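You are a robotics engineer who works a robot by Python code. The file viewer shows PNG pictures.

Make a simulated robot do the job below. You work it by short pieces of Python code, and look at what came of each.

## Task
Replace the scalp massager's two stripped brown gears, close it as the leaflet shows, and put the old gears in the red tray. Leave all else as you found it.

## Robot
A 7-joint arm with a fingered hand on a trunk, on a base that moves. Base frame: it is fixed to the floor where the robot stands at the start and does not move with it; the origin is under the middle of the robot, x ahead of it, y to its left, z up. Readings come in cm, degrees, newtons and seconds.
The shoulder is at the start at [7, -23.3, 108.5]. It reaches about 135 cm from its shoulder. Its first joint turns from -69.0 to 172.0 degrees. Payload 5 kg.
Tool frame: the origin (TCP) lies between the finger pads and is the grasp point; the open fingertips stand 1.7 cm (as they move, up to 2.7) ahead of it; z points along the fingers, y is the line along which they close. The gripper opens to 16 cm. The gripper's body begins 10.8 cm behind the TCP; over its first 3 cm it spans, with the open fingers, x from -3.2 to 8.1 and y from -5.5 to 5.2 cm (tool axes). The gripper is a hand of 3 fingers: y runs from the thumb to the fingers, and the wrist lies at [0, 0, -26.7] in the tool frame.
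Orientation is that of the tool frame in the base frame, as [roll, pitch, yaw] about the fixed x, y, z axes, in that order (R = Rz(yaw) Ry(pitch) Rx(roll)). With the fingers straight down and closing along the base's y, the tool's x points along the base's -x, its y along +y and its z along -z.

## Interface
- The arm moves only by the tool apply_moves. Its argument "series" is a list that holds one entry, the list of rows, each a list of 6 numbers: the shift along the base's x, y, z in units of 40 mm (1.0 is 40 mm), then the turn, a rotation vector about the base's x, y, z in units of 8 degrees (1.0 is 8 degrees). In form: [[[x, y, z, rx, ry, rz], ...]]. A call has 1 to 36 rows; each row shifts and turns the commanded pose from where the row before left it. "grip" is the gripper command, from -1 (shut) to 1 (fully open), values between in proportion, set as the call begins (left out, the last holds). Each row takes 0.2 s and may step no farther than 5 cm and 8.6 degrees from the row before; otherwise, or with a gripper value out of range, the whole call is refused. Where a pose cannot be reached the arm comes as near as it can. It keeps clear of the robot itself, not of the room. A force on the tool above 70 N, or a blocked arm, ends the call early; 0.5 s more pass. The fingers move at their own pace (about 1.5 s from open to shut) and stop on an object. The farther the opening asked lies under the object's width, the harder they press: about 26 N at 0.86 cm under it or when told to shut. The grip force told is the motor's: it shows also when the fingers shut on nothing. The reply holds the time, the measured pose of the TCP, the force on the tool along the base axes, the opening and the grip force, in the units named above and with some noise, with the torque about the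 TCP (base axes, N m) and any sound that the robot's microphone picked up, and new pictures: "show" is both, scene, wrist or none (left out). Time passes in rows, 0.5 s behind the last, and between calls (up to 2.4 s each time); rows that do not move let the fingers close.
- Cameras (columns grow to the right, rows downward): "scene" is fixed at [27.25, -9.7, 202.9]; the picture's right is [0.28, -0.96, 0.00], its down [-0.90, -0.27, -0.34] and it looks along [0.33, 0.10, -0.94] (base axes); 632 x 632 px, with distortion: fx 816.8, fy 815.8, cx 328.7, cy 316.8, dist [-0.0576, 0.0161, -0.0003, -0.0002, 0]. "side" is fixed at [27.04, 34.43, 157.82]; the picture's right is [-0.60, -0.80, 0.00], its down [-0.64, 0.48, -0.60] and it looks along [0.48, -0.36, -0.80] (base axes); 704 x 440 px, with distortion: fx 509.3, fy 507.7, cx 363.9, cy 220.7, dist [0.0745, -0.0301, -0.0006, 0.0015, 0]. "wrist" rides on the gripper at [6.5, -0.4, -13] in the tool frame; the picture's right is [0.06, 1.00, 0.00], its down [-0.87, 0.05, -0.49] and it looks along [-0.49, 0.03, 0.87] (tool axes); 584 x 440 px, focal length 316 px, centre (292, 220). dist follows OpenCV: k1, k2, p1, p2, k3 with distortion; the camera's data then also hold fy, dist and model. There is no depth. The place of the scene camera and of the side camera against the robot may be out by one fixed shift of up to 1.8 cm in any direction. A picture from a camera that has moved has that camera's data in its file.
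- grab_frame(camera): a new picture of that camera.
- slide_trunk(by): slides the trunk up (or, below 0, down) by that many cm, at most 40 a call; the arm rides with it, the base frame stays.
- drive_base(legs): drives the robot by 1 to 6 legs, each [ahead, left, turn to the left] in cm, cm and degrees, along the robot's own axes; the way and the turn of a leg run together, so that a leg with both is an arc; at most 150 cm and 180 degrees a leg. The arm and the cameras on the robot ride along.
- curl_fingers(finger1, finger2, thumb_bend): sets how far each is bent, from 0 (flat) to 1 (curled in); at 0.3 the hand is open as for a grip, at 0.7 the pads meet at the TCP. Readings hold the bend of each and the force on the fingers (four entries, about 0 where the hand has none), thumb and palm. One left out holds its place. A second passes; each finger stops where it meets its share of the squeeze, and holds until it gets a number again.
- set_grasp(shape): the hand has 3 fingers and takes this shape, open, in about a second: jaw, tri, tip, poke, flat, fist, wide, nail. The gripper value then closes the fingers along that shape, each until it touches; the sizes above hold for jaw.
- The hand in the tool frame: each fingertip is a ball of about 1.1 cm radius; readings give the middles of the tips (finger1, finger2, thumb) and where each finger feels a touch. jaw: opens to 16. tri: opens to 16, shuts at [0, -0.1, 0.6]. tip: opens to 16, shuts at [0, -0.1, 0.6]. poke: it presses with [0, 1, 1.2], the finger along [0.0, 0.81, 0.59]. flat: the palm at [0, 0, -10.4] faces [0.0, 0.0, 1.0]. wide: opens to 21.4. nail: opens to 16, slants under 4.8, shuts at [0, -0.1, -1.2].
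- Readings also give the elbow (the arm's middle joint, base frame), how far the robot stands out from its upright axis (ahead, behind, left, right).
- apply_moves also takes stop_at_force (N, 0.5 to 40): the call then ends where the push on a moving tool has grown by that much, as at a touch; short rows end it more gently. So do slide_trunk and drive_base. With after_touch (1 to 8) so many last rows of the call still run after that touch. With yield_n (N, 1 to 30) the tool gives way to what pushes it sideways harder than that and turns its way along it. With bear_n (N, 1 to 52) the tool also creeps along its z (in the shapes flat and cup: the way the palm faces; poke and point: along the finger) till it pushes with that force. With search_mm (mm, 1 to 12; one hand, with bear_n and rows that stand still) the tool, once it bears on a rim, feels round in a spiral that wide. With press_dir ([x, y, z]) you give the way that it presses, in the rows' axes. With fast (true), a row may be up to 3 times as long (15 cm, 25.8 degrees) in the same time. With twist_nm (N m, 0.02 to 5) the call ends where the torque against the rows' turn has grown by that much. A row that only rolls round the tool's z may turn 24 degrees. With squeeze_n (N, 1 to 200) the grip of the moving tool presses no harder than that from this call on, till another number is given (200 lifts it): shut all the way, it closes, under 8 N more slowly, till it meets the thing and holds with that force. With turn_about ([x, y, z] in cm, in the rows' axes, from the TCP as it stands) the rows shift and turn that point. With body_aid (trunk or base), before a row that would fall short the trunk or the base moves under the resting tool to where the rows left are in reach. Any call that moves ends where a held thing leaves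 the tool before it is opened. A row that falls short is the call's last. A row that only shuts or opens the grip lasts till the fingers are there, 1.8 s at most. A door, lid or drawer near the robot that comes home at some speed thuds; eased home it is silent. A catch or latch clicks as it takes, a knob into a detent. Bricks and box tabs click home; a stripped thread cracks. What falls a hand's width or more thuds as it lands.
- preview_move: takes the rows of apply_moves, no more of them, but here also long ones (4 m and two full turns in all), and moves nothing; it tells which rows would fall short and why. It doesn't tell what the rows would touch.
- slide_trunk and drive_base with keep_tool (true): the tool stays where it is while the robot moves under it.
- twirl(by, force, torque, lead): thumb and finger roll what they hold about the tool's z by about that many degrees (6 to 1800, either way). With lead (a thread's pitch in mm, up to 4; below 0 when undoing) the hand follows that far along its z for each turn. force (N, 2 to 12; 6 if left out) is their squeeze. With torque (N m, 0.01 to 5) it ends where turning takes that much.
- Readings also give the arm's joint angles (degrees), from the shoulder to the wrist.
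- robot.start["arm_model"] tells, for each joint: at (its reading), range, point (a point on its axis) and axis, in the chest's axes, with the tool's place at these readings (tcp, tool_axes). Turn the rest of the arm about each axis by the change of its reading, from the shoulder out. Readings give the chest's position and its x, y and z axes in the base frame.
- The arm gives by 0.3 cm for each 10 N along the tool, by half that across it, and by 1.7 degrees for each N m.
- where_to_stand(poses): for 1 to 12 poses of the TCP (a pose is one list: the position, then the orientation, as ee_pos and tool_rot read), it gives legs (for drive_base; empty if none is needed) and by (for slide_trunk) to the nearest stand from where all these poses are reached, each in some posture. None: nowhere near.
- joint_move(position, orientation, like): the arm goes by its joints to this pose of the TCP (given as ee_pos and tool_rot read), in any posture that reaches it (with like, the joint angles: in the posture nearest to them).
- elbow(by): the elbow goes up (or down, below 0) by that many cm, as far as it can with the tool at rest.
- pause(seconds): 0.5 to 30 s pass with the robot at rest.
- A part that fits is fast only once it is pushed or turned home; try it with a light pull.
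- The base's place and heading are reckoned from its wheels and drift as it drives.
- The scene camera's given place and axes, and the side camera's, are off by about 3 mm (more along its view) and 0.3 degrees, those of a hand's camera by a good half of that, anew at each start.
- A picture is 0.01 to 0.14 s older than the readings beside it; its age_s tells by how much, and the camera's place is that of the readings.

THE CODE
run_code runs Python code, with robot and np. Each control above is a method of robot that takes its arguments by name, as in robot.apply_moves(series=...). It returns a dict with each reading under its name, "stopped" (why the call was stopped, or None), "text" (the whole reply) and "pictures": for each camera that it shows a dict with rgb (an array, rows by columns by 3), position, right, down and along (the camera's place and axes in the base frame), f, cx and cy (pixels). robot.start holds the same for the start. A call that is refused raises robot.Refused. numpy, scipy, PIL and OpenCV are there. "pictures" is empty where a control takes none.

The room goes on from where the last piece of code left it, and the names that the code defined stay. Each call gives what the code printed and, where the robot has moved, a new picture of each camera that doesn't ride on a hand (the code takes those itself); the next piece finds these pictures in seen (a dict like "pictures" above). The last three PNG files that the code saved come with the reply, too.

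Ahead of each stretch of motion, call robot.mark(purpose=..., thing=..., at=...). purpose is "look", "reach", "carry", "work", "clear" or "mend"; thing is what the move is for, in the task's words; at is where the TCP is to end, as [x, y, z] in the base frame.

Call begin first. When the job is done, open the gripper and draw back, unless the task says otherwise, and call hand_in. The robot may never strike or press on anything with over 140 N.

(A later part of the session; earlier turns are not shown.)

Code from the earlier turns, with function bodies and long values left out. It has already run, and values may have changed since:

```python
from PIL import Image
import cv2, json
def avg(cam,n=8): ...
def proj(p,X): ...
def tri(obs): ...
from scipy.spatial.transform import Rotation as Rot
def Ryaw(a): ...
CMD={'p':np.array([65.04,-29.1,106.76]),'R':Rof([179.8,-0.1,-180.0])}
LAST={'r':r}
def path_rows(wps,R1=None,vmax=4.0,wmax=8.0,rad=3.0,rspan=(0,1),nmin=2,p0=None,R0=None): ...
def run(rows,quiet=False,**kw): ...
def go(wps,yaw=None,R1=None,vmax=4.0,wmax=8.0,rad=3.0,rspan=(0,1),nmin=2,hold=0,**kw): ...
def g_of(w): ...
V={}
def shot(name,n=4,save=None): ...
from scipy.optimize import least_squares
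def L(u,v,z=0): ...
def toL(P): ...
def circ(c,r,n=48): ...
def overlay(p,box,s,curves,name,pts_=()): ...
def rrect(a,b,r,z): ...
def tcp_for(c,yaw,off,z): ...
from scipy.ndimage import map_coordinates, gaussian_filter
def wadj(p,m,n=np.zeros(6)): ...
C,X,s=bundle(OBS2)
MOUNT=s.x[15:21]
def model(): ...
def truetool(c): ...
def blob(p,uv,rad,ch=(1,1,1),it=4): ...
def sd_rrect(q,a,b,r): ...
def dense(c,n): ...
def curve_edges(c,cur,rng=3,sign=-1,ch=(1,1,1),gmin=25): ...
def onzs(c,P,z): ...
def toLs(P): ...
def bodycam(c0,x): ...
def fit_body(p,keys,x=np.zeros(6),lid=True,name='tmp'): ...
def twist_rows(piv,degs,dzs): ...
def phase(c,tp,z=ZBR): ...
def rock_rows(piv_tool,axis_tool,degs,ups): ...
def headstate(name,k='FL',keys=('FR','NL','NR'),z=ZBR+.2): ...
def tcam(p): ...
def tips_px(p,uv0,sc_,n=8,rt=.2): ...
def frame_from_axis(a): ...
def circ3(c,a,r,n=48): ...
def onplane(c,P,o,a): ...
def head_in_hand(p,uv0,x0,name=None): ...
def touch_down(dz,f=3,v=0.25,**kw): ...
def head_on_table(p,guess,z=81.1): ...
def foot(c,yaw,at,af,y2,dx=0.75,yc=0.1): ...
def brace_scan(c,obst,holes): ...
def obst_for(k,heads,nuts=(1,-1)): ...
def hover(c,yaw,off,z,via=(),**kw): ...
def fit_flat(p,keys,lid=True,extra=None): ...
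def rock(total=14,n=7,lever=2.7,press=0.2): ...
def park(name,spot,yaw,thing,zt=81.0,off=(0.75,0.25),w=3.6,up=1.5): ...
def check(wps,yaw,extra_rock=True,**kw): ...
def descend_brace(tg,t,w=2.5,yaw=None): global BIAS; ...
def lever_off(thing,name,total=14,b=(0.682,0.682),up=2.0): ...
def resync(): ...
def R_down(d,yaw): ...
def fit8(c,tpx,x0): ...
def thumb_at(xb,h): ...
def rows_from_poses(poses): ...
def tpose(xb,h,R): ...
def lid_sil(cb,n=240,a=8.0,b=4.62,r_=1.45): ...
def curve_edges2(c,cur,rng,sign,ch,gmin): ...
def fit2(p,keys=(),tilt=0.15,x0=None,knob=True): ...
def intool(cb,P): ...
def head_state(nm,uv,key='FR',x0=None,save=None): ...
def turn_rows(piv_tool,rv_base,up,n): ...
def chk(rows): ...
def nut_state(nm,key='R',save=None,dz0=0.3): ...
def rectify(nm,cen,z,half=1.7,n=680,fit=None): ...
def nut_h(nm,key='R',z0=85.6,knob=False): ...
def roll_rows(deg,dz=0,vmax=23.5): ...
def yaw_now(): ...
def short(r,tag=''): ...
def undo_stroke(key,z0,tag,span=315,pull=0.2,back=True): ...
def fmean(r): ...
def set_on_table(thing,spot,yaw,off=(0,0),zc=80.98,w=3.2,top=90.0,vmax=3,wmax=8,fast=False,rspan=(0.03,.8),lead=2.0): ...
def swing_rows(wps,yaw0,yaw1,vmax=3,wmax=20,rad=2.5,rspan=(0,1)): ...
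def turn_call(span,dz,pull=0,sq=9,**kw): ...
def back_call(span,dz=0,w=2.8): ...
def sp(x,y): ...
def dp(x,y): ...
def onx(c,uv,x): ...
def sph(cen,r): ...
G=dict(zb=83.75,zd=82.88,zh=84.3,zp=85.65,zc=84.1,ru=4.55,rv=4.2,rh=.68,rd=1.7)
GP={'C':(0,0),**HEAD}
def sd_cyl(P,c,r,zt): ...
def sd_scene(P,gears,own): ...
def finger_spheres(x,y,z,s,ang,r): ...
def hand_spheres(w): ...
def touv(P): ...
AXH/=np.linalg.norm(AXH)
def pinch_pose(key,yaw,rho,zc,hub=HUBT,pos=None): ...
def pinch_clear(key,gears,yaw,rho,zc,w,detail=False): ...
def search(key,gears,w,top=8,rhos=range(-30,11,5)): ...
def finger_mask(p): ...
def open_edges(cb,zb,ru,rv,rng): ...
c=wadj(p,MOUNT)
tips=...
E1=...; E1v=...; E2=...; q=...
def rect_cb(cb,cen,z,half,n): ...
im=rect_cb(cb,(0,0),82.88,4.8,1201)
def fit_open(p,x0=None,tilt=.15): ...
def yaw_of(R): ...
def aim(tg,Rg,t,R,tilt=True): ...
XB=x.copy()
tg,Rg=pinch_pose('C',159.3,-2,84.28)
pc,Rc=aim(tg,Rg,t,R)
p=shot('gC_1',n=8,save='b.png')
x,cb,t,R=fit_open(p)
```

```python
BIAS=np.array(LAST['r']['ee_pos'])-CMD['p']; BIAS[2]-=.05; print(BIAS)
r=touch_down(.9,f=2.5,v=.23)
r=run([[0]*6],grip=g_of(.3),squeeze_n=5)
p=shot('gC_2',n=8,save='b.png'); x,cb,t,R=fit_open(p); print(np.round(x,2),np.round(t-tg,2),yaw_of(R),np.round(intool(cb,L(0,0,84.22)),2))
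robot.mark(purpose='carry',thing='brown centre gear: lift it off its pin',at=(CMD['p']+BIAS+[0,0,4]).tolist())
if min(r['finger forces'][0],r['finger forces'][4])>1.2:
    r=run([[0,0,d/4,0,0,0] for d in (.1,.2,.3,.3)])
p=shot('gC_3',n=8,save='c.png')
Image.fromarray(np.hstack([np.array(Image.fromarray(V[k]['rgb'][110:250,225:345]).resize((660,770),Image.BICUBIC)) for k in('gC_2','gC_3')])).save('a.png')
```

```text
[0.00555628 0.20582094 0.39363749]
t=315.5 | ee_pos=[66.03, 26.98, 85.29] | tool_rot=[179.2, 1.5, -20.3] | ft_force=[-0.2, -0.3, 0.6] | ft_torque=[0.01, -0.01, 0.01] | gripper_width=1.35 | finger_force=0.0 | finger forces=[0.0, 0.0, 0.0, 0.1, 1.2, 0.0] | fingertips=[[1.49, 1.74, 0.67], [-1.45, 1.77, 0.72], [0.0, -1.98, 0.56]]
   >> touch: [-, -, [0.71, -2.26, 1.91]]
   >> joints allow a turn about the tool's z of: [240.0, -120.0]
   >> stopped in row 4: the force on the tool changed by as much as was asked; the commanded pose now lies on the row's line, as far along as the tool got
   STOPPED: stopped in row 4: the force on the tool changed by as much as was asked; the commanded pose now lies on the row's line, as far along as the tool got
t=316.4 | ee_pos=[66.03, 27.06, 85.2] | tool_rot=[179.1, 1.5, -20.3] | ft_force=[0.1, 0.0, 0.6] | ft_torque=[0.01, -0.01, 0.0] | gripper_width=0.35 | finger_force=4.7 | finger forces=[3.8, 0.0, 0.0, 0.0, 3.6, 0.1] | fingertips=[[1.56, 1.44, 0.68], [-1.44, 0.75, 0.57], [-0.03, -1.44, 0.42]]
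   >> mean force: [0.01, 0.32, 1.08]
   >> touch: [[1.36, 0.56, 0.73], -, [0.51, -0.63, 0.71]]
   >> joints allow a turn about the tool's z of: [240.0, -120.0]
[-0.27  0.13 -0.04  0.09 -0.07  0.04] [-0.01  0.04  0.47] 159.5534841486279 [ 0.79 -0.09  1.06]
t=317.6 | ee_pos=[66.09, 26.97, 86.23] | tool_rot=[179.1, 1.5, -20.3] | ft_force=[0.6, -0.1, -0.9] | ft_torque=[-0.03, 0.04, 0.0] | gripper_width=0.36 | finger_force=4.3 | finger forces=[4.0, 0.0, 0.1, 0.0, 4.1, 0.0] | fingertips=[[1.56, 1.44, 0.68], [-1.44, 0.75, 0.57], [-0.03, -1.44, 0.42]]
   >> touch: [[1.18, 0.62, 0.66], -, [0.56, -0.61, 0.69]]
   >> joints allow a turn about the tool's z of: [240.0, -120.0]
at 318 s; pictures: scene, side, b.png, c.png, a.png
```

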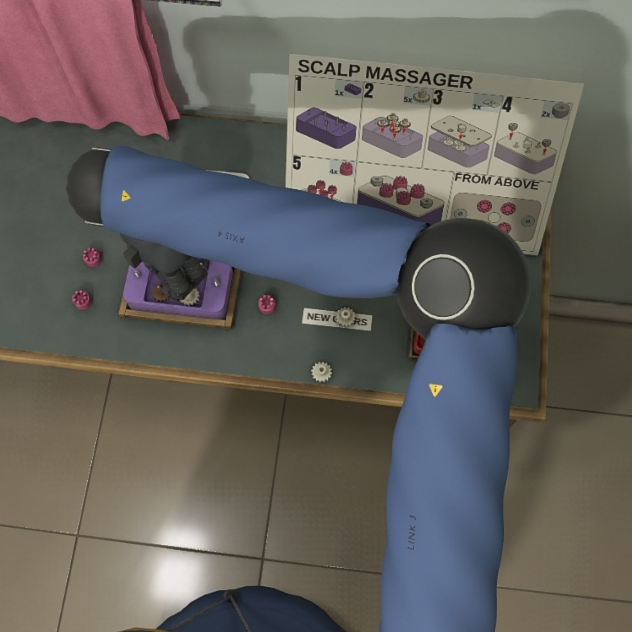

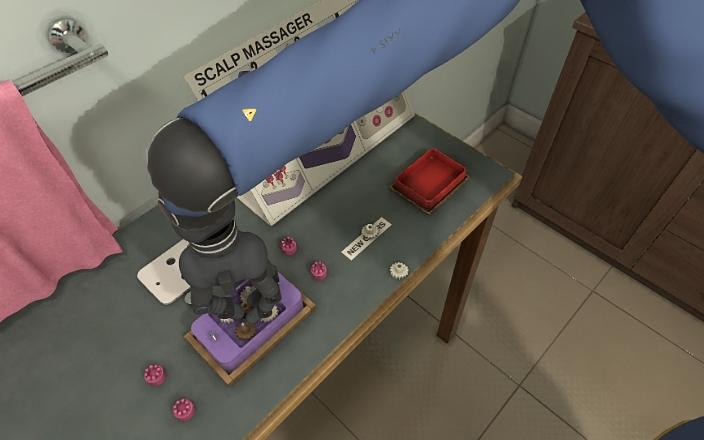

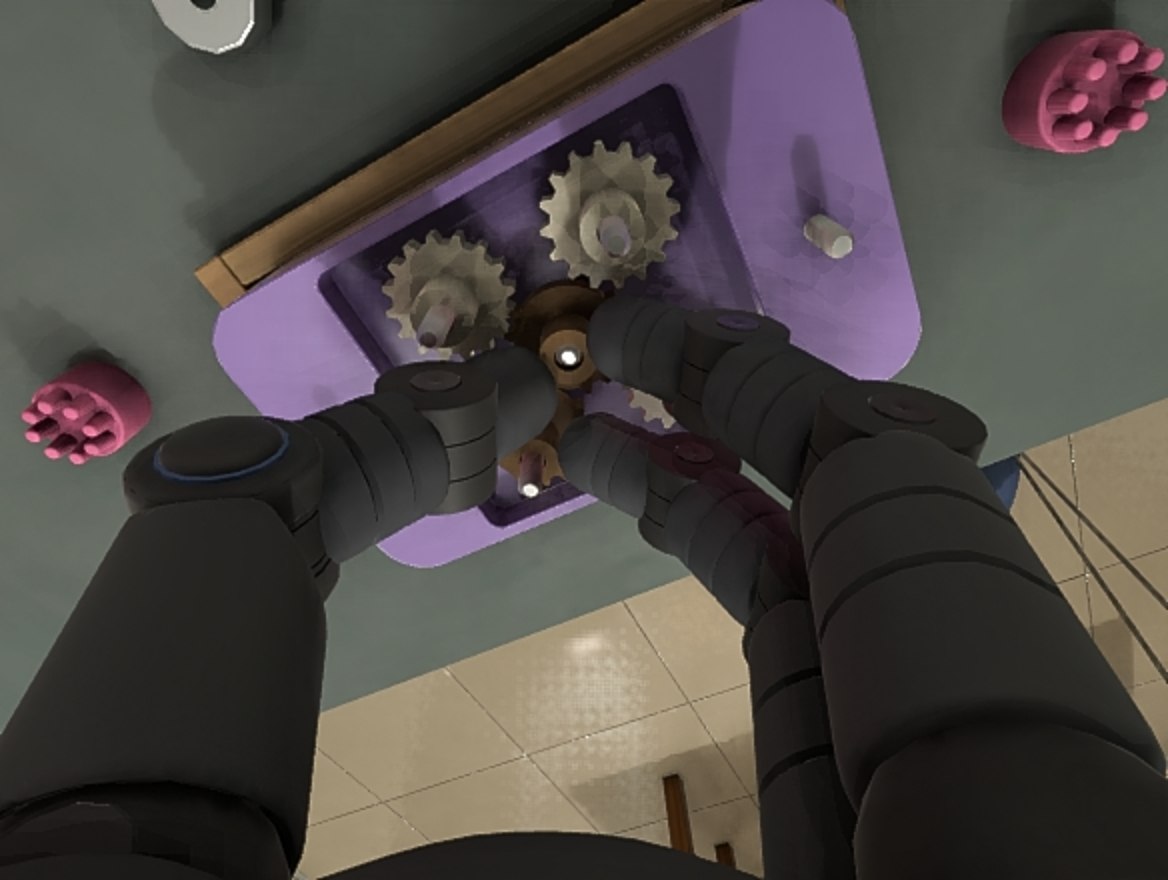

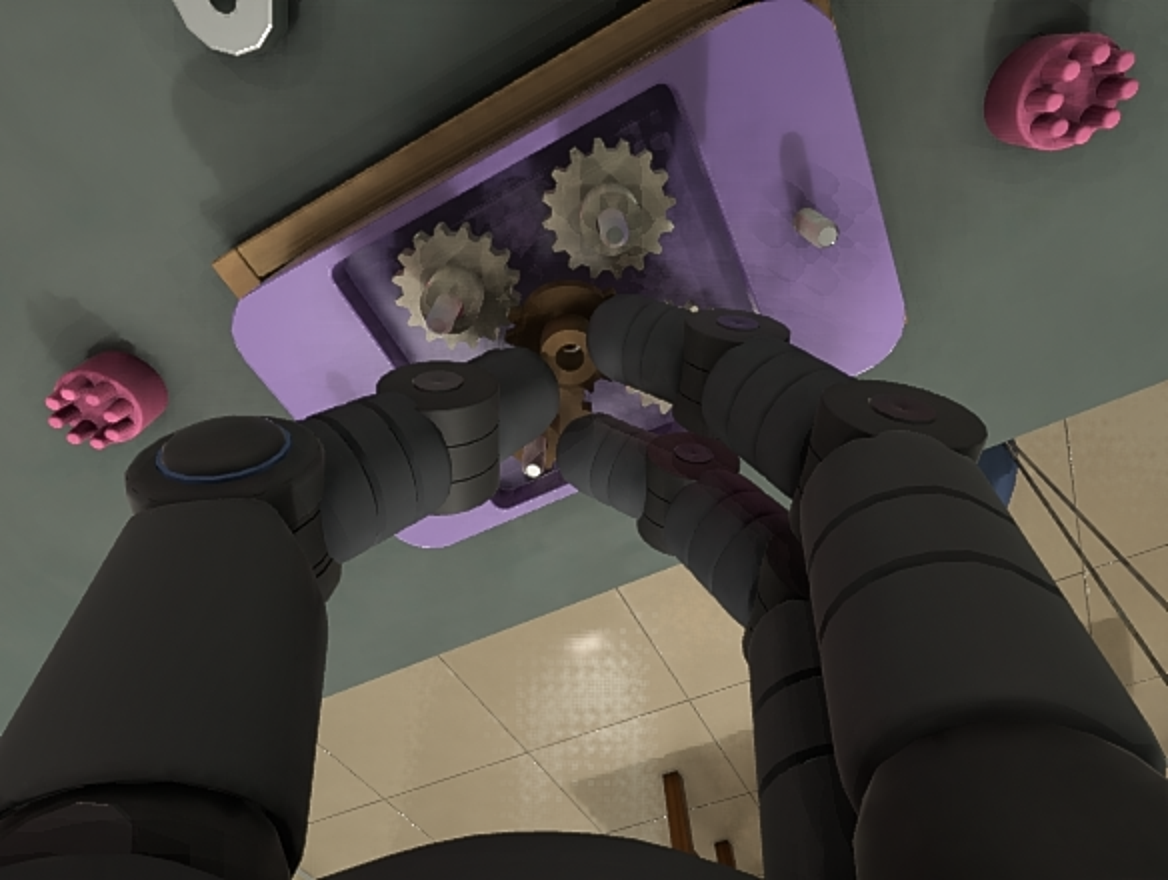

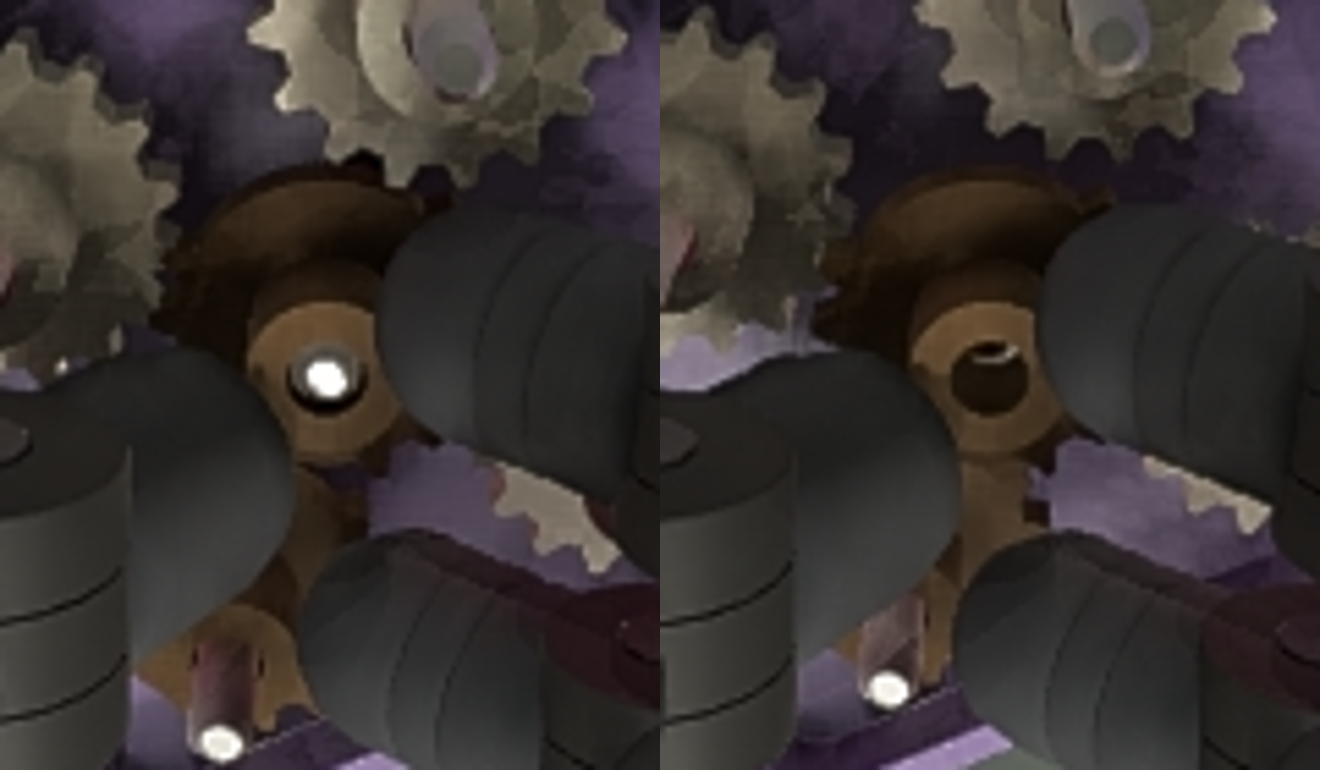

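```python
for uv in [((415.5,297),(428,150)),((495,303),(466,168)),((493,362),(429,201)),((413,357),(396,181))]:
    X,e=tri([(C['S'],uv[0]),(C['D'],uv[1])]); print(np.round(X,1),np.round(e,1).tolist())
TRAY=np.array([73.0,-17.3]); du=(L(1,0)-L(0,0))[:2]
BIAS=np.array([0,.25,.3])
spot=TRAY-du*2.3
tg=tcp_for(spot,159.3,(0.79,-.1),83.3)
robot.mark(purpose='carry',thing='brown centre gear: put it in the red tray',at=tg.tolist())
r=go([CMD['p']+[0,0,3.0]],vmax=.9); 
p=shot('gC_4',n=8,save='a.png')
ok=min(r['finger forces'][0],r['finger forces'][4])>1.2
if ok:
    wps=[CMD['p']+[0,0,1.4]-np.r_[du,0]*1.2,np.r_[(tg-BIAS)[:2],89.5],tg-BIAS]
    rows,_,_=path_rows(wps,None,vmax=4,rad=4); print(len(rows)); chk(rows)
    r=run(rows)
p=shot('gC_5',n=6,save='b.png')
```

```text
[ 68.7 -10.2  96.1] [[0.4, 6.0], [-4.0, -3.0]]
[ 73.1 -22.8  83.1] [[-2.0, 26.3], [-14.7, -14.2]]
[ 78.  -26.1  59.3] [[-0.9, -9.1], [5.8, 3.8]]
[ 68.8 -10.   84.6] [[-6.3, -27.9], [20.8, 10.9]]
t=318.9 | ee_pos=[66.13, 27.01, 89.22] | tool_rot=[179.1, 1.5, -20.3] | ft_force=[0.6, 0.9, 0.0] | ft_torque=[0.0, 0.02, 0.01] | gripper_width=0.36 | finger_force=5.3 | finger forces=[4.0, 0.0, 0.1, 0.1, 3.9, 0.0] | fingertips=[[1.56, 1.44, 0.68], [-1.44, 0.75, 0.57], [-0.03, -1.44, 0.42]]
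   >> touch: [[1.24, 0.64, 0.66], -, [0.45, -0.55, 0.67]]
   >> joints allow a turn about the tool's z of: [240.0, -120.0]
18
t=323.4 | ee_pos=[72.61, -19.43, 83.39] | tool_rot=[179.1, 1.5, -20.3] | ft_force=[0.7, -0.7, 0.4] | ft_torque=[0.0, -0.02, -0.02] | gripper_width=0.33 | finger_force=4.7 | finger forces=[4.5, 0.0, 0.0, 0.0, 4.3, 0.0] | fingertips=[[1.49, 1.3, 0.63], [-1.44, 0.75, 0.57], [-0.03, -1.44, 0.42]]
   >> touch: [[1.22, 0.48, 0.64], -, [0.51, -0.54, 0.63]]
   >> joints allow a turn about the tool's z of: [260.0, -90.0]
at 323 s; pictures: scene, side, a.png, b.png
```

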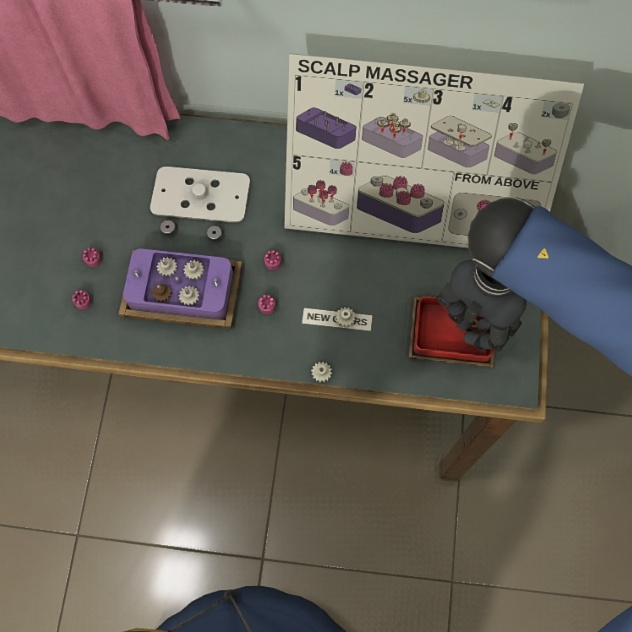

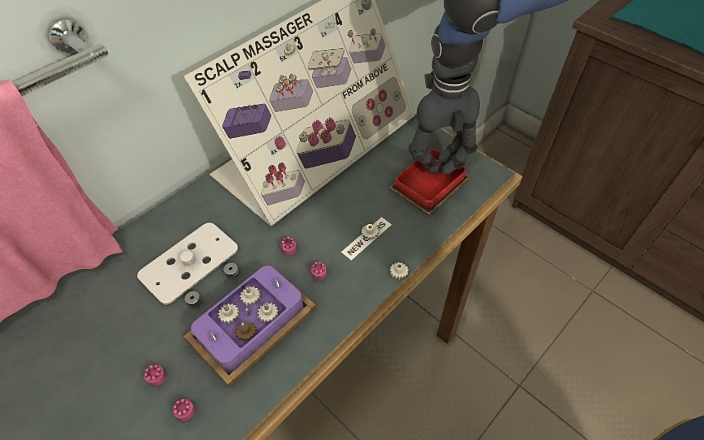

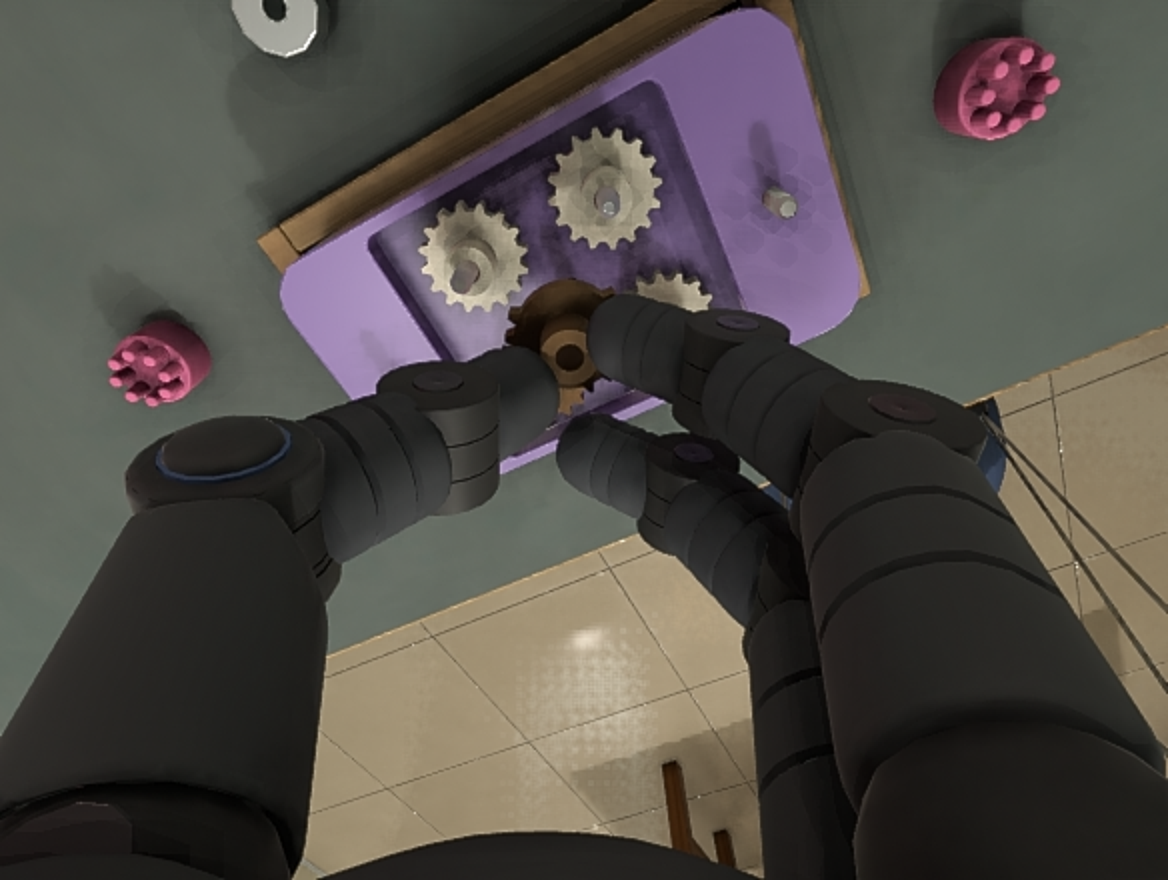

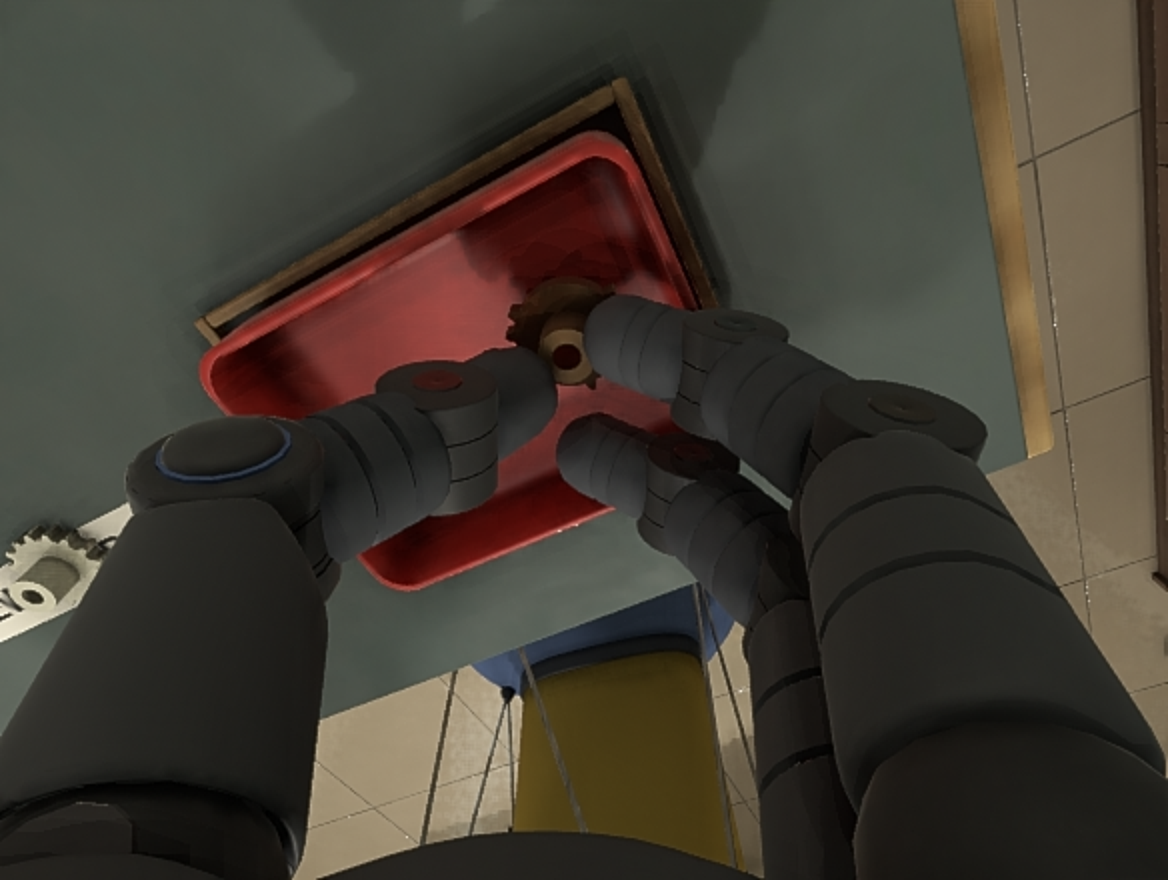

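```python
r=run([[du[0]*.25/4,du[1]*.25/4,-.35/4,0,0,0]]*2,quiet=True); short(r); print(r['ft_force'])
robot.mark(purpose='clear',thing='brown centre gear',at=(CMD['p']+BIAS+[0,0,4]).tolist())
r=run([[0]*6],grip=g_of(1.7),quiet=True); short(r,'open')
p=shot('gC_6',save='b.png')
sc=avg('scene',24); s=avg('side',24); S_={**C['S'],'rgb':sc['rgb']}; D_={**C['D'],'rgb':s['rgb']}
def rect_b(cam,cen,z,half,n):
    "rectified in (u,v) orientation about a base xy"
    q=toL(np.r_[cen[:2],z])[:2]; return rect_cb(cam,q,z,half,n)
def teeth(cam,cen,z,ch=(1,1,1),mask=None,sgn=1):
    "centre (base xy), phase (deg, base, of a tooth mod 22.5), contrast"
    f=gaussian_filter(cam['rgb'].astype(float)@np.array(ch,float),.5); th=np.radians(np.arange(0,360,2.)); 
    def samp(c,r):
        P=np.c_[c[0]+r*np.cos(th),c[1]+r*np.sin(th),np.full(len(th),z)]; uv=proj(cam,P); return map_coordinates(f,[uv[:,1],uv[:,0]],order=1,mode='nearest')*sgn
    w=np.ones(len(th)) if mask is None else mask(np.degrees(th)).astype(float)
    def amp(c):
        s_=samp(c,1.54); s_=s_-gaussian_filter(s_,6,mode='wrap'); return (s_*w*np.exp(16j*th)).sum()/w.sum()
    g=np.arange(-.4,.41,.04); best=max((abs(amp(np.array(cen[:2])+[a,b])),a,b) for a in g for b in g)
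    c=np.array(cen[:2])+best[1:]; A=amp(c); return c,(np.degrees(np.angle(A))/16)%22.5,abs(A)
for nm,g in dict(g1=(70.1,0.0),g2=(60.3,1.1)).items():
    for cam in (S_,D_): print(nm,teeth(cam,g,79.65))
for nm in ['gC_h','gC_4']:
    x,cb,t,R=fit_open(V[nm])
    for k in ['FL','FR','NR']:
        c,ph,a=teeth(cb,L(*GP[k]),82.92); print(nm,k,np.round(toL(np.r_[c,0])[:2],2),round(ph,1),round(a))
for k in ['FL','FR','NR']:
    for cam in (S_,D_):
        c,ph,a=teeth(cam,L(*GP[k]),82.92); print(k,np.round(toL(np.r_[c,0])[:2],2),round(ph,1),round(a))
Image.fromarray(np.hstack([rect_b(S_,np.array([70.1,0]),79.65,2.5,440),rect_b(S_,np.array([60.3,1.1]),79.65,2.5,440),rect_cb(S_,(-0.0,-.2),82.92,4.8,440)])).save('a.png')
```

```text
324.2 [72.5, -18.88, 82.71] -20.3 Tz 0.01 w 0.33 ff [4.4, 0.0, 4.3] [] 
[0.3, 0.5, -0.3]
open 325.3 [72.49, -18.89, 82.71] -20.3 Tz 0.01 w 1.63 ff [0.1, 0.0, 0.0] ['mean force: [-0.05, -0.03, 0.06]'] 
g1 (array([ 6.99800000e+01, -2.22044605e-16]), np.float64(20.50175551633218), np.float64(17.951103029903088))
g1 (array([69.9 ,  0.16]), np.float64(19.543255903521228), np.float64(18.567105725493697))
g2 (array([60.1 ,  1.06]), np.float64(8.194552260883876), np.float64(34.42337729094066))
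g2 (array([60.06,  1.22]), np.float64(8.832146332233535), np.float64(20.76862806266156))
gC_h FL [2.21 2.16] 16.2 66
gC_h FR [-2.19  2.12] 15.7 66
gC_h NR [-2.23 -2.25] 17.0 56
gC_4 FL [2.21 2.16] 16.5 63
gC_4 FR [-2.19  2.12] 15.7 78
gC_4 NR [-2.15 -2.27] 14.4 24
FL [2.2 2.2] 16.4 29
FL [2.15 2.27] 16.7 36
FR [-2.15  2.17] 15.4 27
FR [-2.21  2.24] 15.6 29
NR [-2.15 -2.27] 16.5 28
NR [-2.2 -2.2] 16.7 33
at 325 s; pictures: scene, side, b.png, a.png
```

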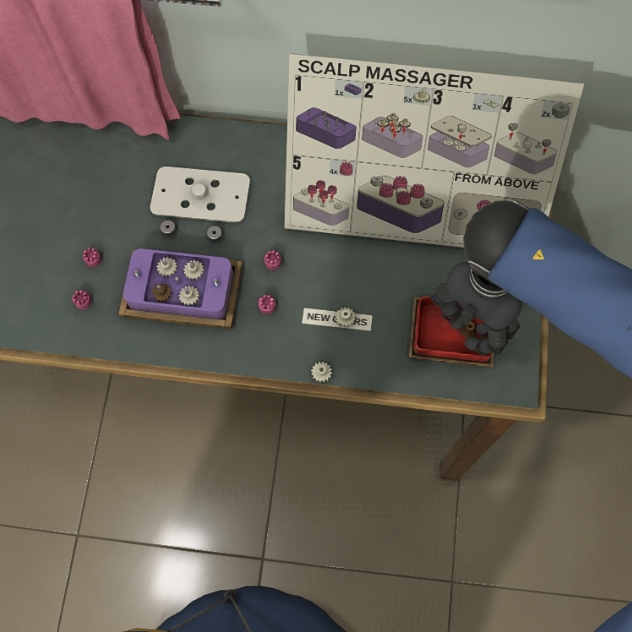

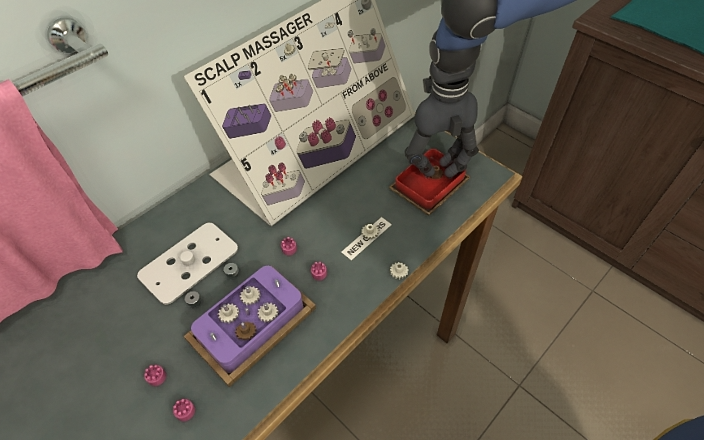

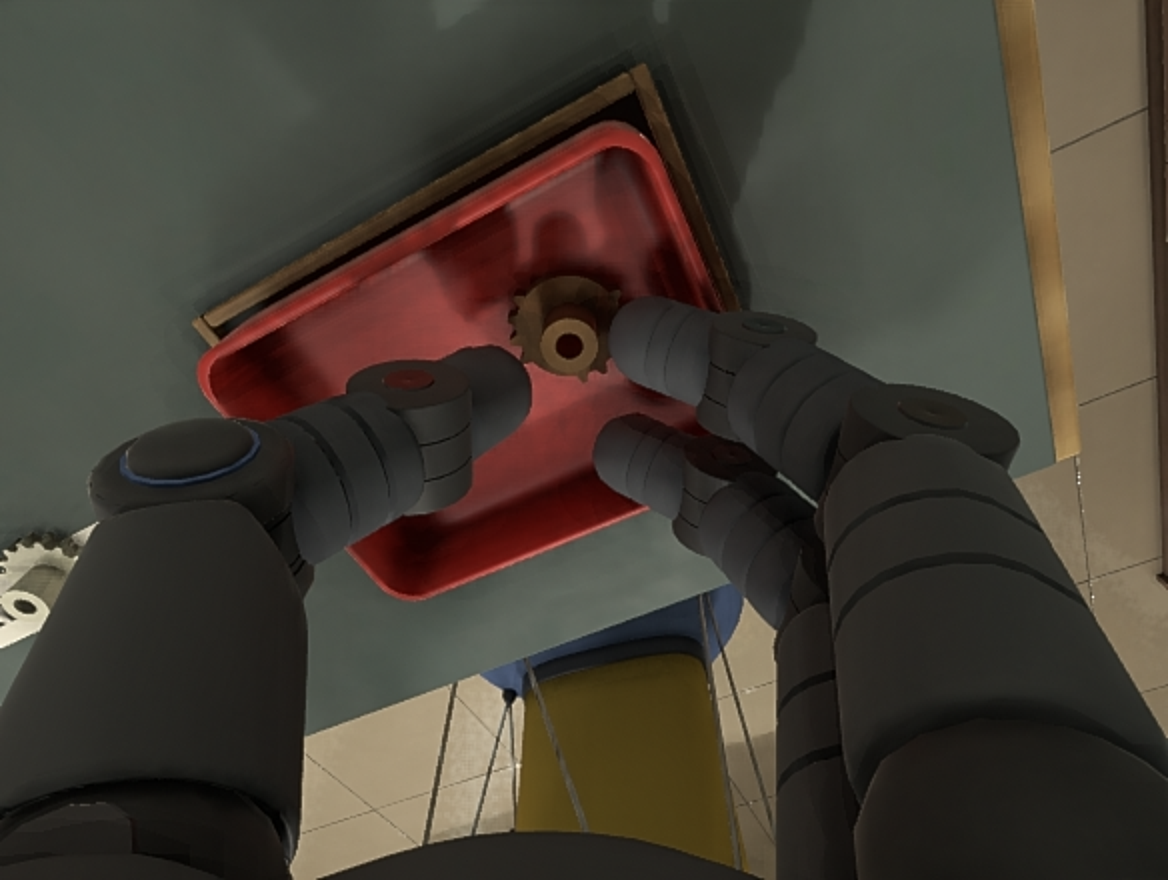

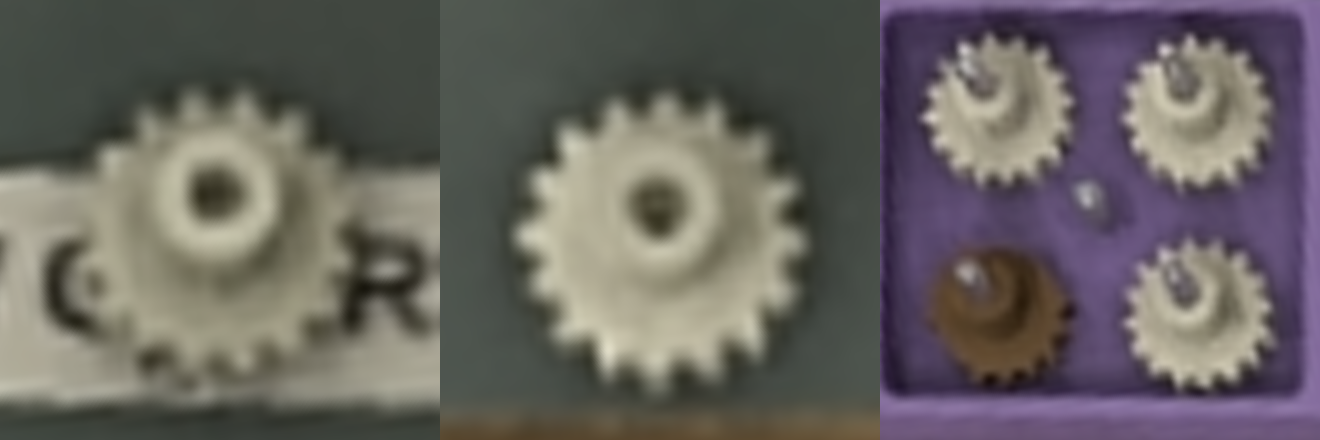

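```python
BIAS=np.array([-.1,.3,.3])
G1=np.array([69.97,0.05])
HUBV=np.array([.77,-.11,1.02])    # hub top in the tool frame as the wrist camera sees it, for a good pinch
def gear_pose(xy,ztop,yaw,rho=0):
    R=Ryaw(yaw)*Rot.from_rotvec(AXH*[1,1,0]/np.linalg.norm(AXH[:2])*rho,degrees=True)
    return np.r_[xy[:2],ztop]-R.apply(HUBV),R
tg,Rg=gear_pose(G1,80.95,165.2,-2)
robot.mark(purpose='reach',thing='new white gear on the label',at=tg.tolist())
wps=[CMD['p']+[0,0,4.3],np.r_[(tg-BIAS)[:2],87.2],tg-BIAS+[0,0,1.9]]
rows,_,_=path_rows(wps,Rg,vmax=3.6,rad=2.5,rspan=(.2,.9)); chk(rows); print(len(rows))
r=run(rows)
p=shot('g1_h',n=12,save='b.png')
def gear_fit(c,xy,zt,ch=(1,1,1),save=None,hh=1.3):
    "upright gear: hub-top centre from the bore's rim, disc centre and phase from the teeth"
    q=np.array(xy[:2],float)
    for it in range(3):
        E=curve_edges(c,circ(np.r_[q,zt],.33)[:-1],rng=5 if it==0 else 2,sign=1,ch=ch,gmin=15)
        f=least_squares(lambda q:np.linalg.norm(onzs(c,E,zt)[:,:2]-q[:2],axis=1)-q[2],[*q,.33],loss='cauchy',f_scale=.02).x; q=f[:2]
    cd,ph,a=teeth(c,q,zt-hh,ch)
    if save:
        uv=proj(c,np.r_[q,zt-.6]).astype(int); overlay(c,(uv[0]-55,uv[1]-50,uv[0]+55,uv[1]+50),10,[(circ(np.r_[q,zt],.33),1),(circ(np.r_[q,zt],.7),1),(circ(np.r_[cd,zt-hh],1.66),2),(circ(np.r_[cd,zt-hh],1.41),2)],save)
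    return q,f[2],cd,ph,a
c=wadj(p,MOUNT); print(gear_fit(c,G1,80.95,save='a.png')); print(truetool(c)[0],yaw_of(truetool(c)[1]))
```

```text
10
t=327.9 | ee_pos=[69.29, 0.03, 83.95] | tool_rot=[178.8, 1.5, -15.4] | ft_force=[0.1, 0.6, -0.2] | ft_torque=[0.0, -0.01, 0.03] | gripper_width=1.65 | finger_force=0.0 | finger forces=[0.1, 0.1, 0.0, 0.0, 0.1, 0.0] | fingertips=[[1.56, 1.92, 0.72], [-1.55, 1.91, 0.6], [-0.01, -2.06, 0.46]]
   >> joints allow a turn about the tool's z of: [250.0, -100.0]
(array([6.99316739e+01, 4.71582793e-02]), np.float64(0.3341216033159423), array([69.89167393,  0.08715828]), np.float64(19.906862925328113), np.float64(45.542488837106035))
[6.93224743e+01 5.57711647e-02 8.39644658e+01] 164.55516504216223
at 328 s; pictures: scene, side, b.png, a.png
```

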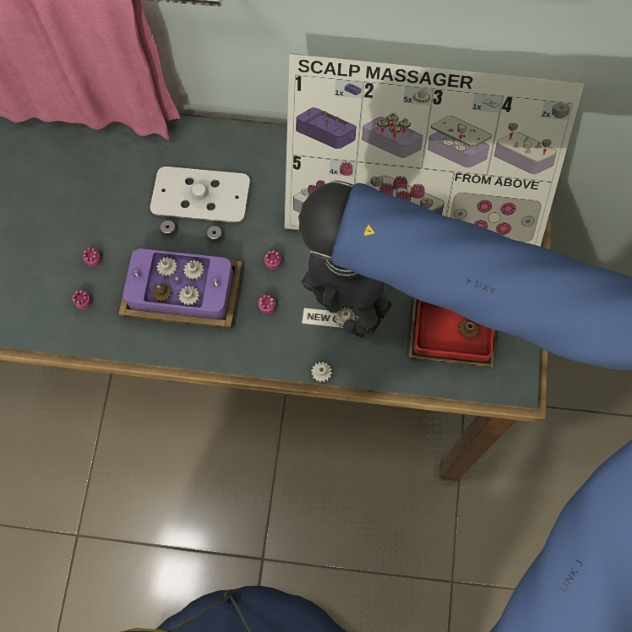

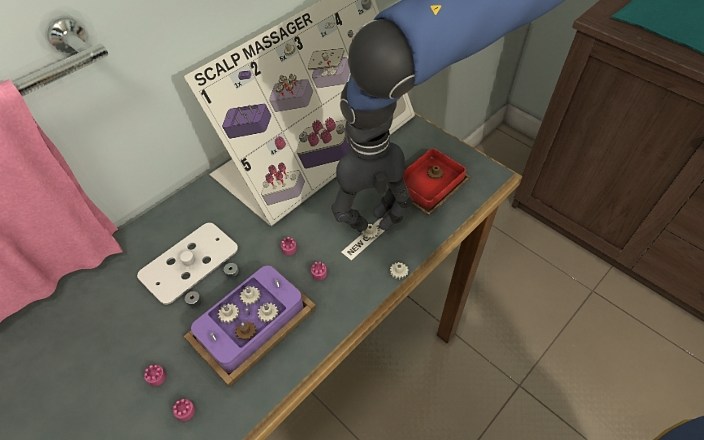

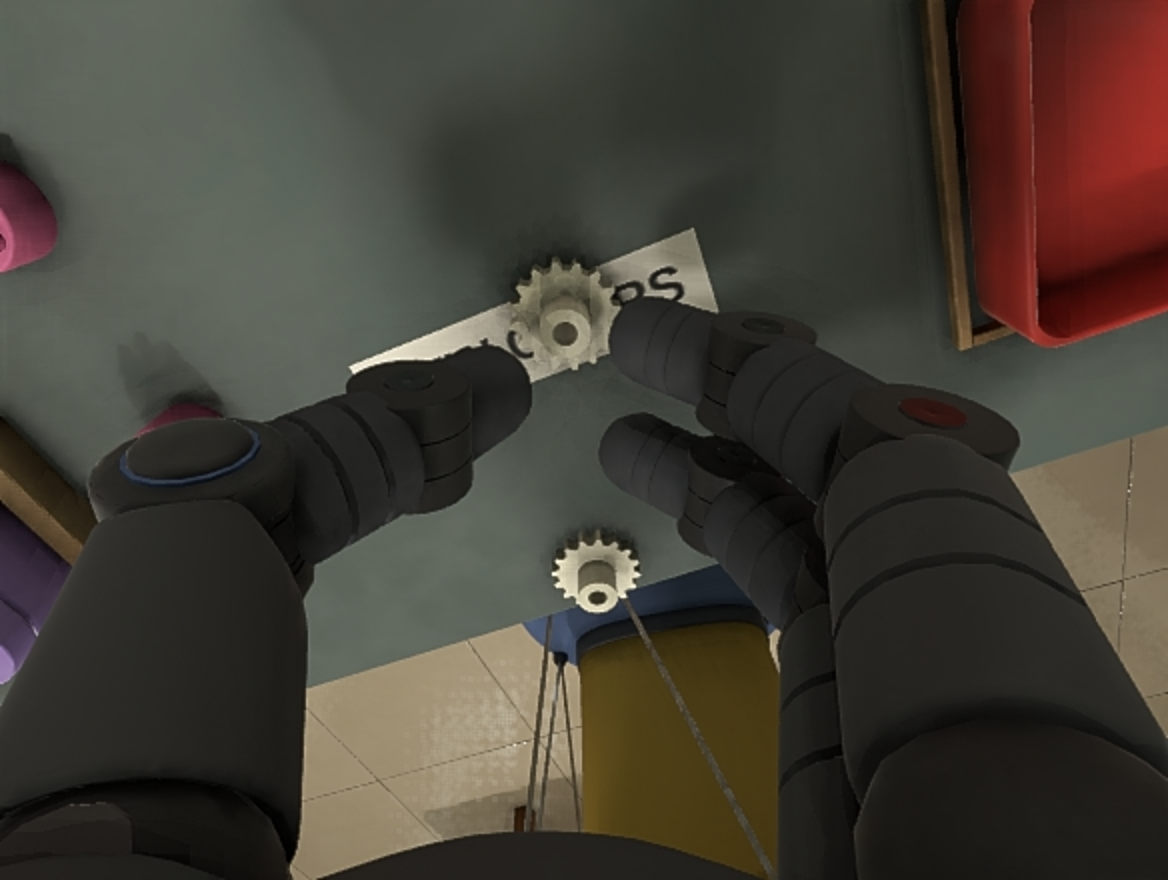

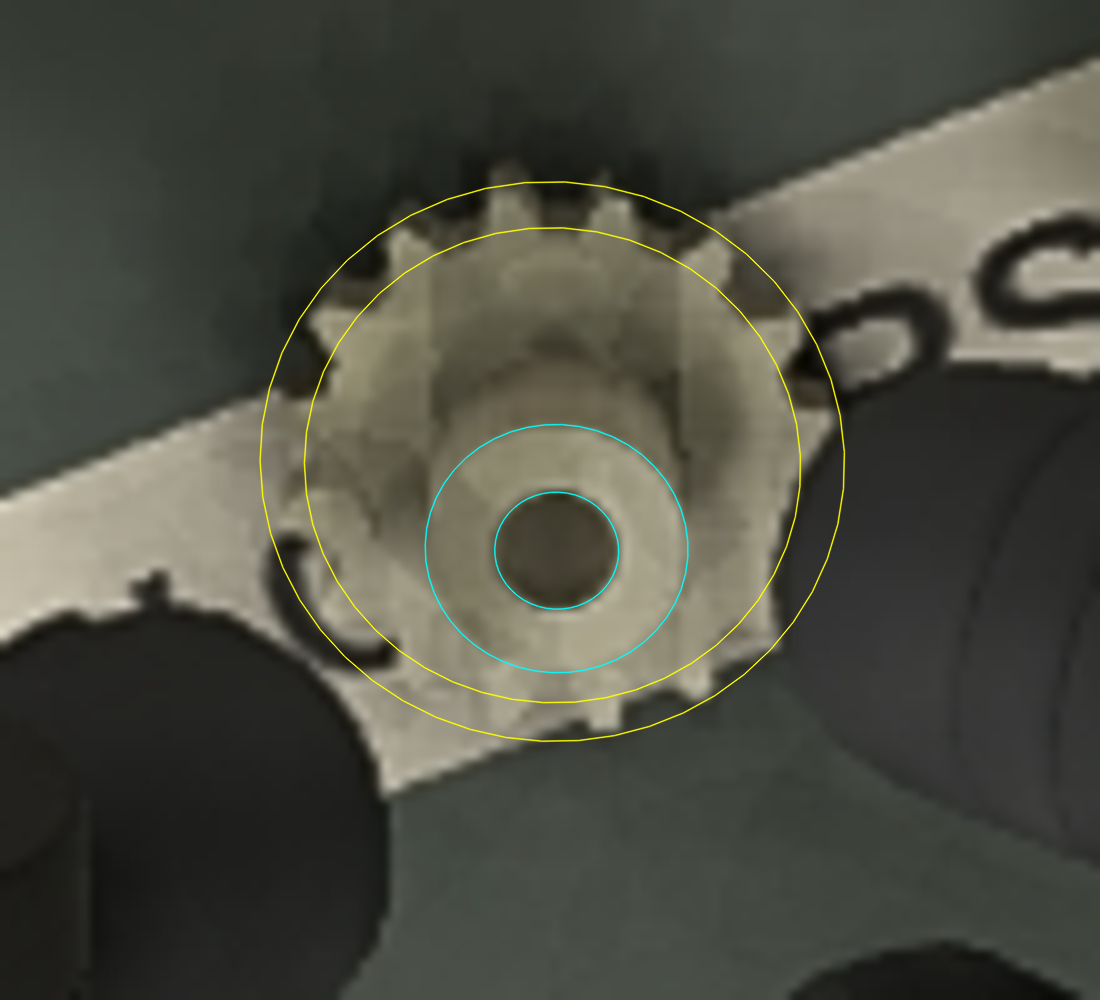

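```python
obs=[]
for nm,uv,rad in [('g1_h',(566,334),5.8),('gC_6',(22,606),4.5),('gC_5',(33,597),4.5),('nR_s2',(668,748),2.4)]:
    c=wadj(V[nm],MOUNT); q=blob(c,np.array(uv)/2-.25,rad,(-1,-1,-1)); obs.append((c,q)); print(nm,q)
print(tri(obs)); print(tri(obs[:3])); print(tri([obs[0],obs[3]]))
obs=[]
for nm,uv,rad in [('g1_h',(597,598),3.6),('nR_s2',(456,751),2.4),('nR_o',(617,757),2.4)]:
    c=wadj(V[nm],MOUNT); q=blob(c,np.array(uv)/2-.25,rad,(-1,-1,-1)); obs.append((c,q)); print(nm,q)
print(tri(obs))
```

```text
g1_h [282.20872686 166.51857084]
gC_6 [ 12.00434347 302.95704445]
gC_5 [ 15.97900855 298.03214736]
nR_s2 [334.30233685 374.20107392]
(array([6.98569631e+01, 4.58916141e-02, 8.08700816e+01]), [array([0.26, 0.79]), array([ 0.09, -0.83]), array([-0.78, -0.23]), array([-0.35,  0.2 ])])
(array([6.98468488e+01, 4.10227031e-02, 8.08758770e+01]), [array([0.38, 0.99]), array([ 0.2 , -0.67]), array([-0.67, -0.08])])
(array([6.98937949e+01, 5.01626874e-02, 8.08536218e+01]), [array([0.03, 0.06]), array([ 0.03, -0.02])])
g1_h [298.28675135 298.55622158]
nR_s2 [227.16549917 375.45701266]
nR_o [308.19908565 378.14033454]
(array([60.07153848,  1.09904321, 80.80458407]), [array([0.21, 0.68]), array([-0.23, -0.89]), array([0.75, 0.32])])
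at 328 s; pictures: none, as the robot has not moved
```

```python
c=wadj(V['g1_h'],MOUNT); q,rr,cd,ph,a=gear_fit(c,G1,80.86,hh=1.22); print(q,cd,ph)
t,R=truetool(c); tg,Rg=gear_pose(q,80.86,164.7,-2); pc,Rc=aim(tg,Rg,t,R,tilt=False); print(np.round(pc-CMD['p'],2))
r=go([pc+[0,0,1.2],pc],R1=Rc,rspan=(0,.4),vmax=.6,rad=.3)
r=run([[0]*6],grip=g_of(.3),squeeze_n=5)
p=shot('g1_g',n=6)
robot.mark(purpose='carry',thing='new white gear: put it on the centre pin',at=(pinch_pose('C',159.3,-2,84.7)[0]).tolist())
if min(r['finger forces'][0],r['finger forces'][4])>1.2:
    r=run([[0,0,d/4,0,0,0] for d in (.2,.5,.8,.5)])
p=shot('g1_u',n=12,save='b.png')
Image.fromarray(np.hstack([np.array(Image.fromarray(V[k]['rgb'][110:250,225:345]).resize((660,770),Image.BICUBIC)) for k in('g1_g','g1_u')])).save('a.png')
```

```text
[6.98974988e+01 5.54751313e-02] [69.89749881  0.09547513] 19.809005965881127
[-0.16  0.1  -2.06]
t=329.4 | ee_pos=[69.16, 0.15, 82.06] | tool_rot=[178.8, 1.5, -15.4] | ft_force=[0.1, -0.6, -0.3] | ft_torque=[0.01, -0.02, 0.04] | gripper_width=1.65 | finger_force=0.0 | finger forces=[0.0, 0.0, 0.0, 0.1, 0.0, 0.1] | fingertips=[[1.56, 1.92, 0.72], [-1.55, 1.91, 0.6], [-0.01, -2.06, 0.46]]
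   >> joints allow a turn about the tool's z of: [250.0, -100.0]
t=330.5 | ee_pos=[69.21, 0.18, 82.06] | tool_rot=[178.8, 1.4, -15.5] | ft_force=[0.2, 0.0, 0.7] | ft_torque=[0.0, 0.02, 0.03] | gripper_width=0.2 | finger_force=5.2 | finger forces=[2.6, 0.0, 0.0, 0.0, 3.1, 0.0] | fingertips=[[1.51, 1.28, 0.79], [-1.48, 0.86, 0.49], [-0.03, -1.28, 0.39]]
   >> mean force: [-0.17, -0.05, 0.59]
   >> touch: [[1.27, 0.47, 1.11], -, [0.38, -0.58, 1.08]]
   >> joints allow a turn about the tool's z of: [250.0, -100.0]
t=331.7 | ee_pos=[69.08, 0.15, 82.91] | tool_rot=[178.8, 1.4, -15.5] | ft_force=[-0.5, -0.4, -1.0] | ft_torque=[0.02, -0.03, 0.03] | gripper_width=0.02 | finger_force=4.8 | finger forces=[0.0, 0.1, 0.0, 0.0, 0.1, 0.0] | fingertips=[[1.44, 0.71, 0.57], [-1.54, 0.7, 0.52], [-0.04, -0.96, 0.28]]
   >> joints allow a turn about the tool's z of: [250.0, -100.0]
   >> stopped in row 4: the held thing left the tool; the commanded pose is now the measured one
   STOPPED: stopped in row 4: the held thing left the tool; the commanded pose is now the measured one
at 332 s; pictures: scene, side, b.png, a.png
```

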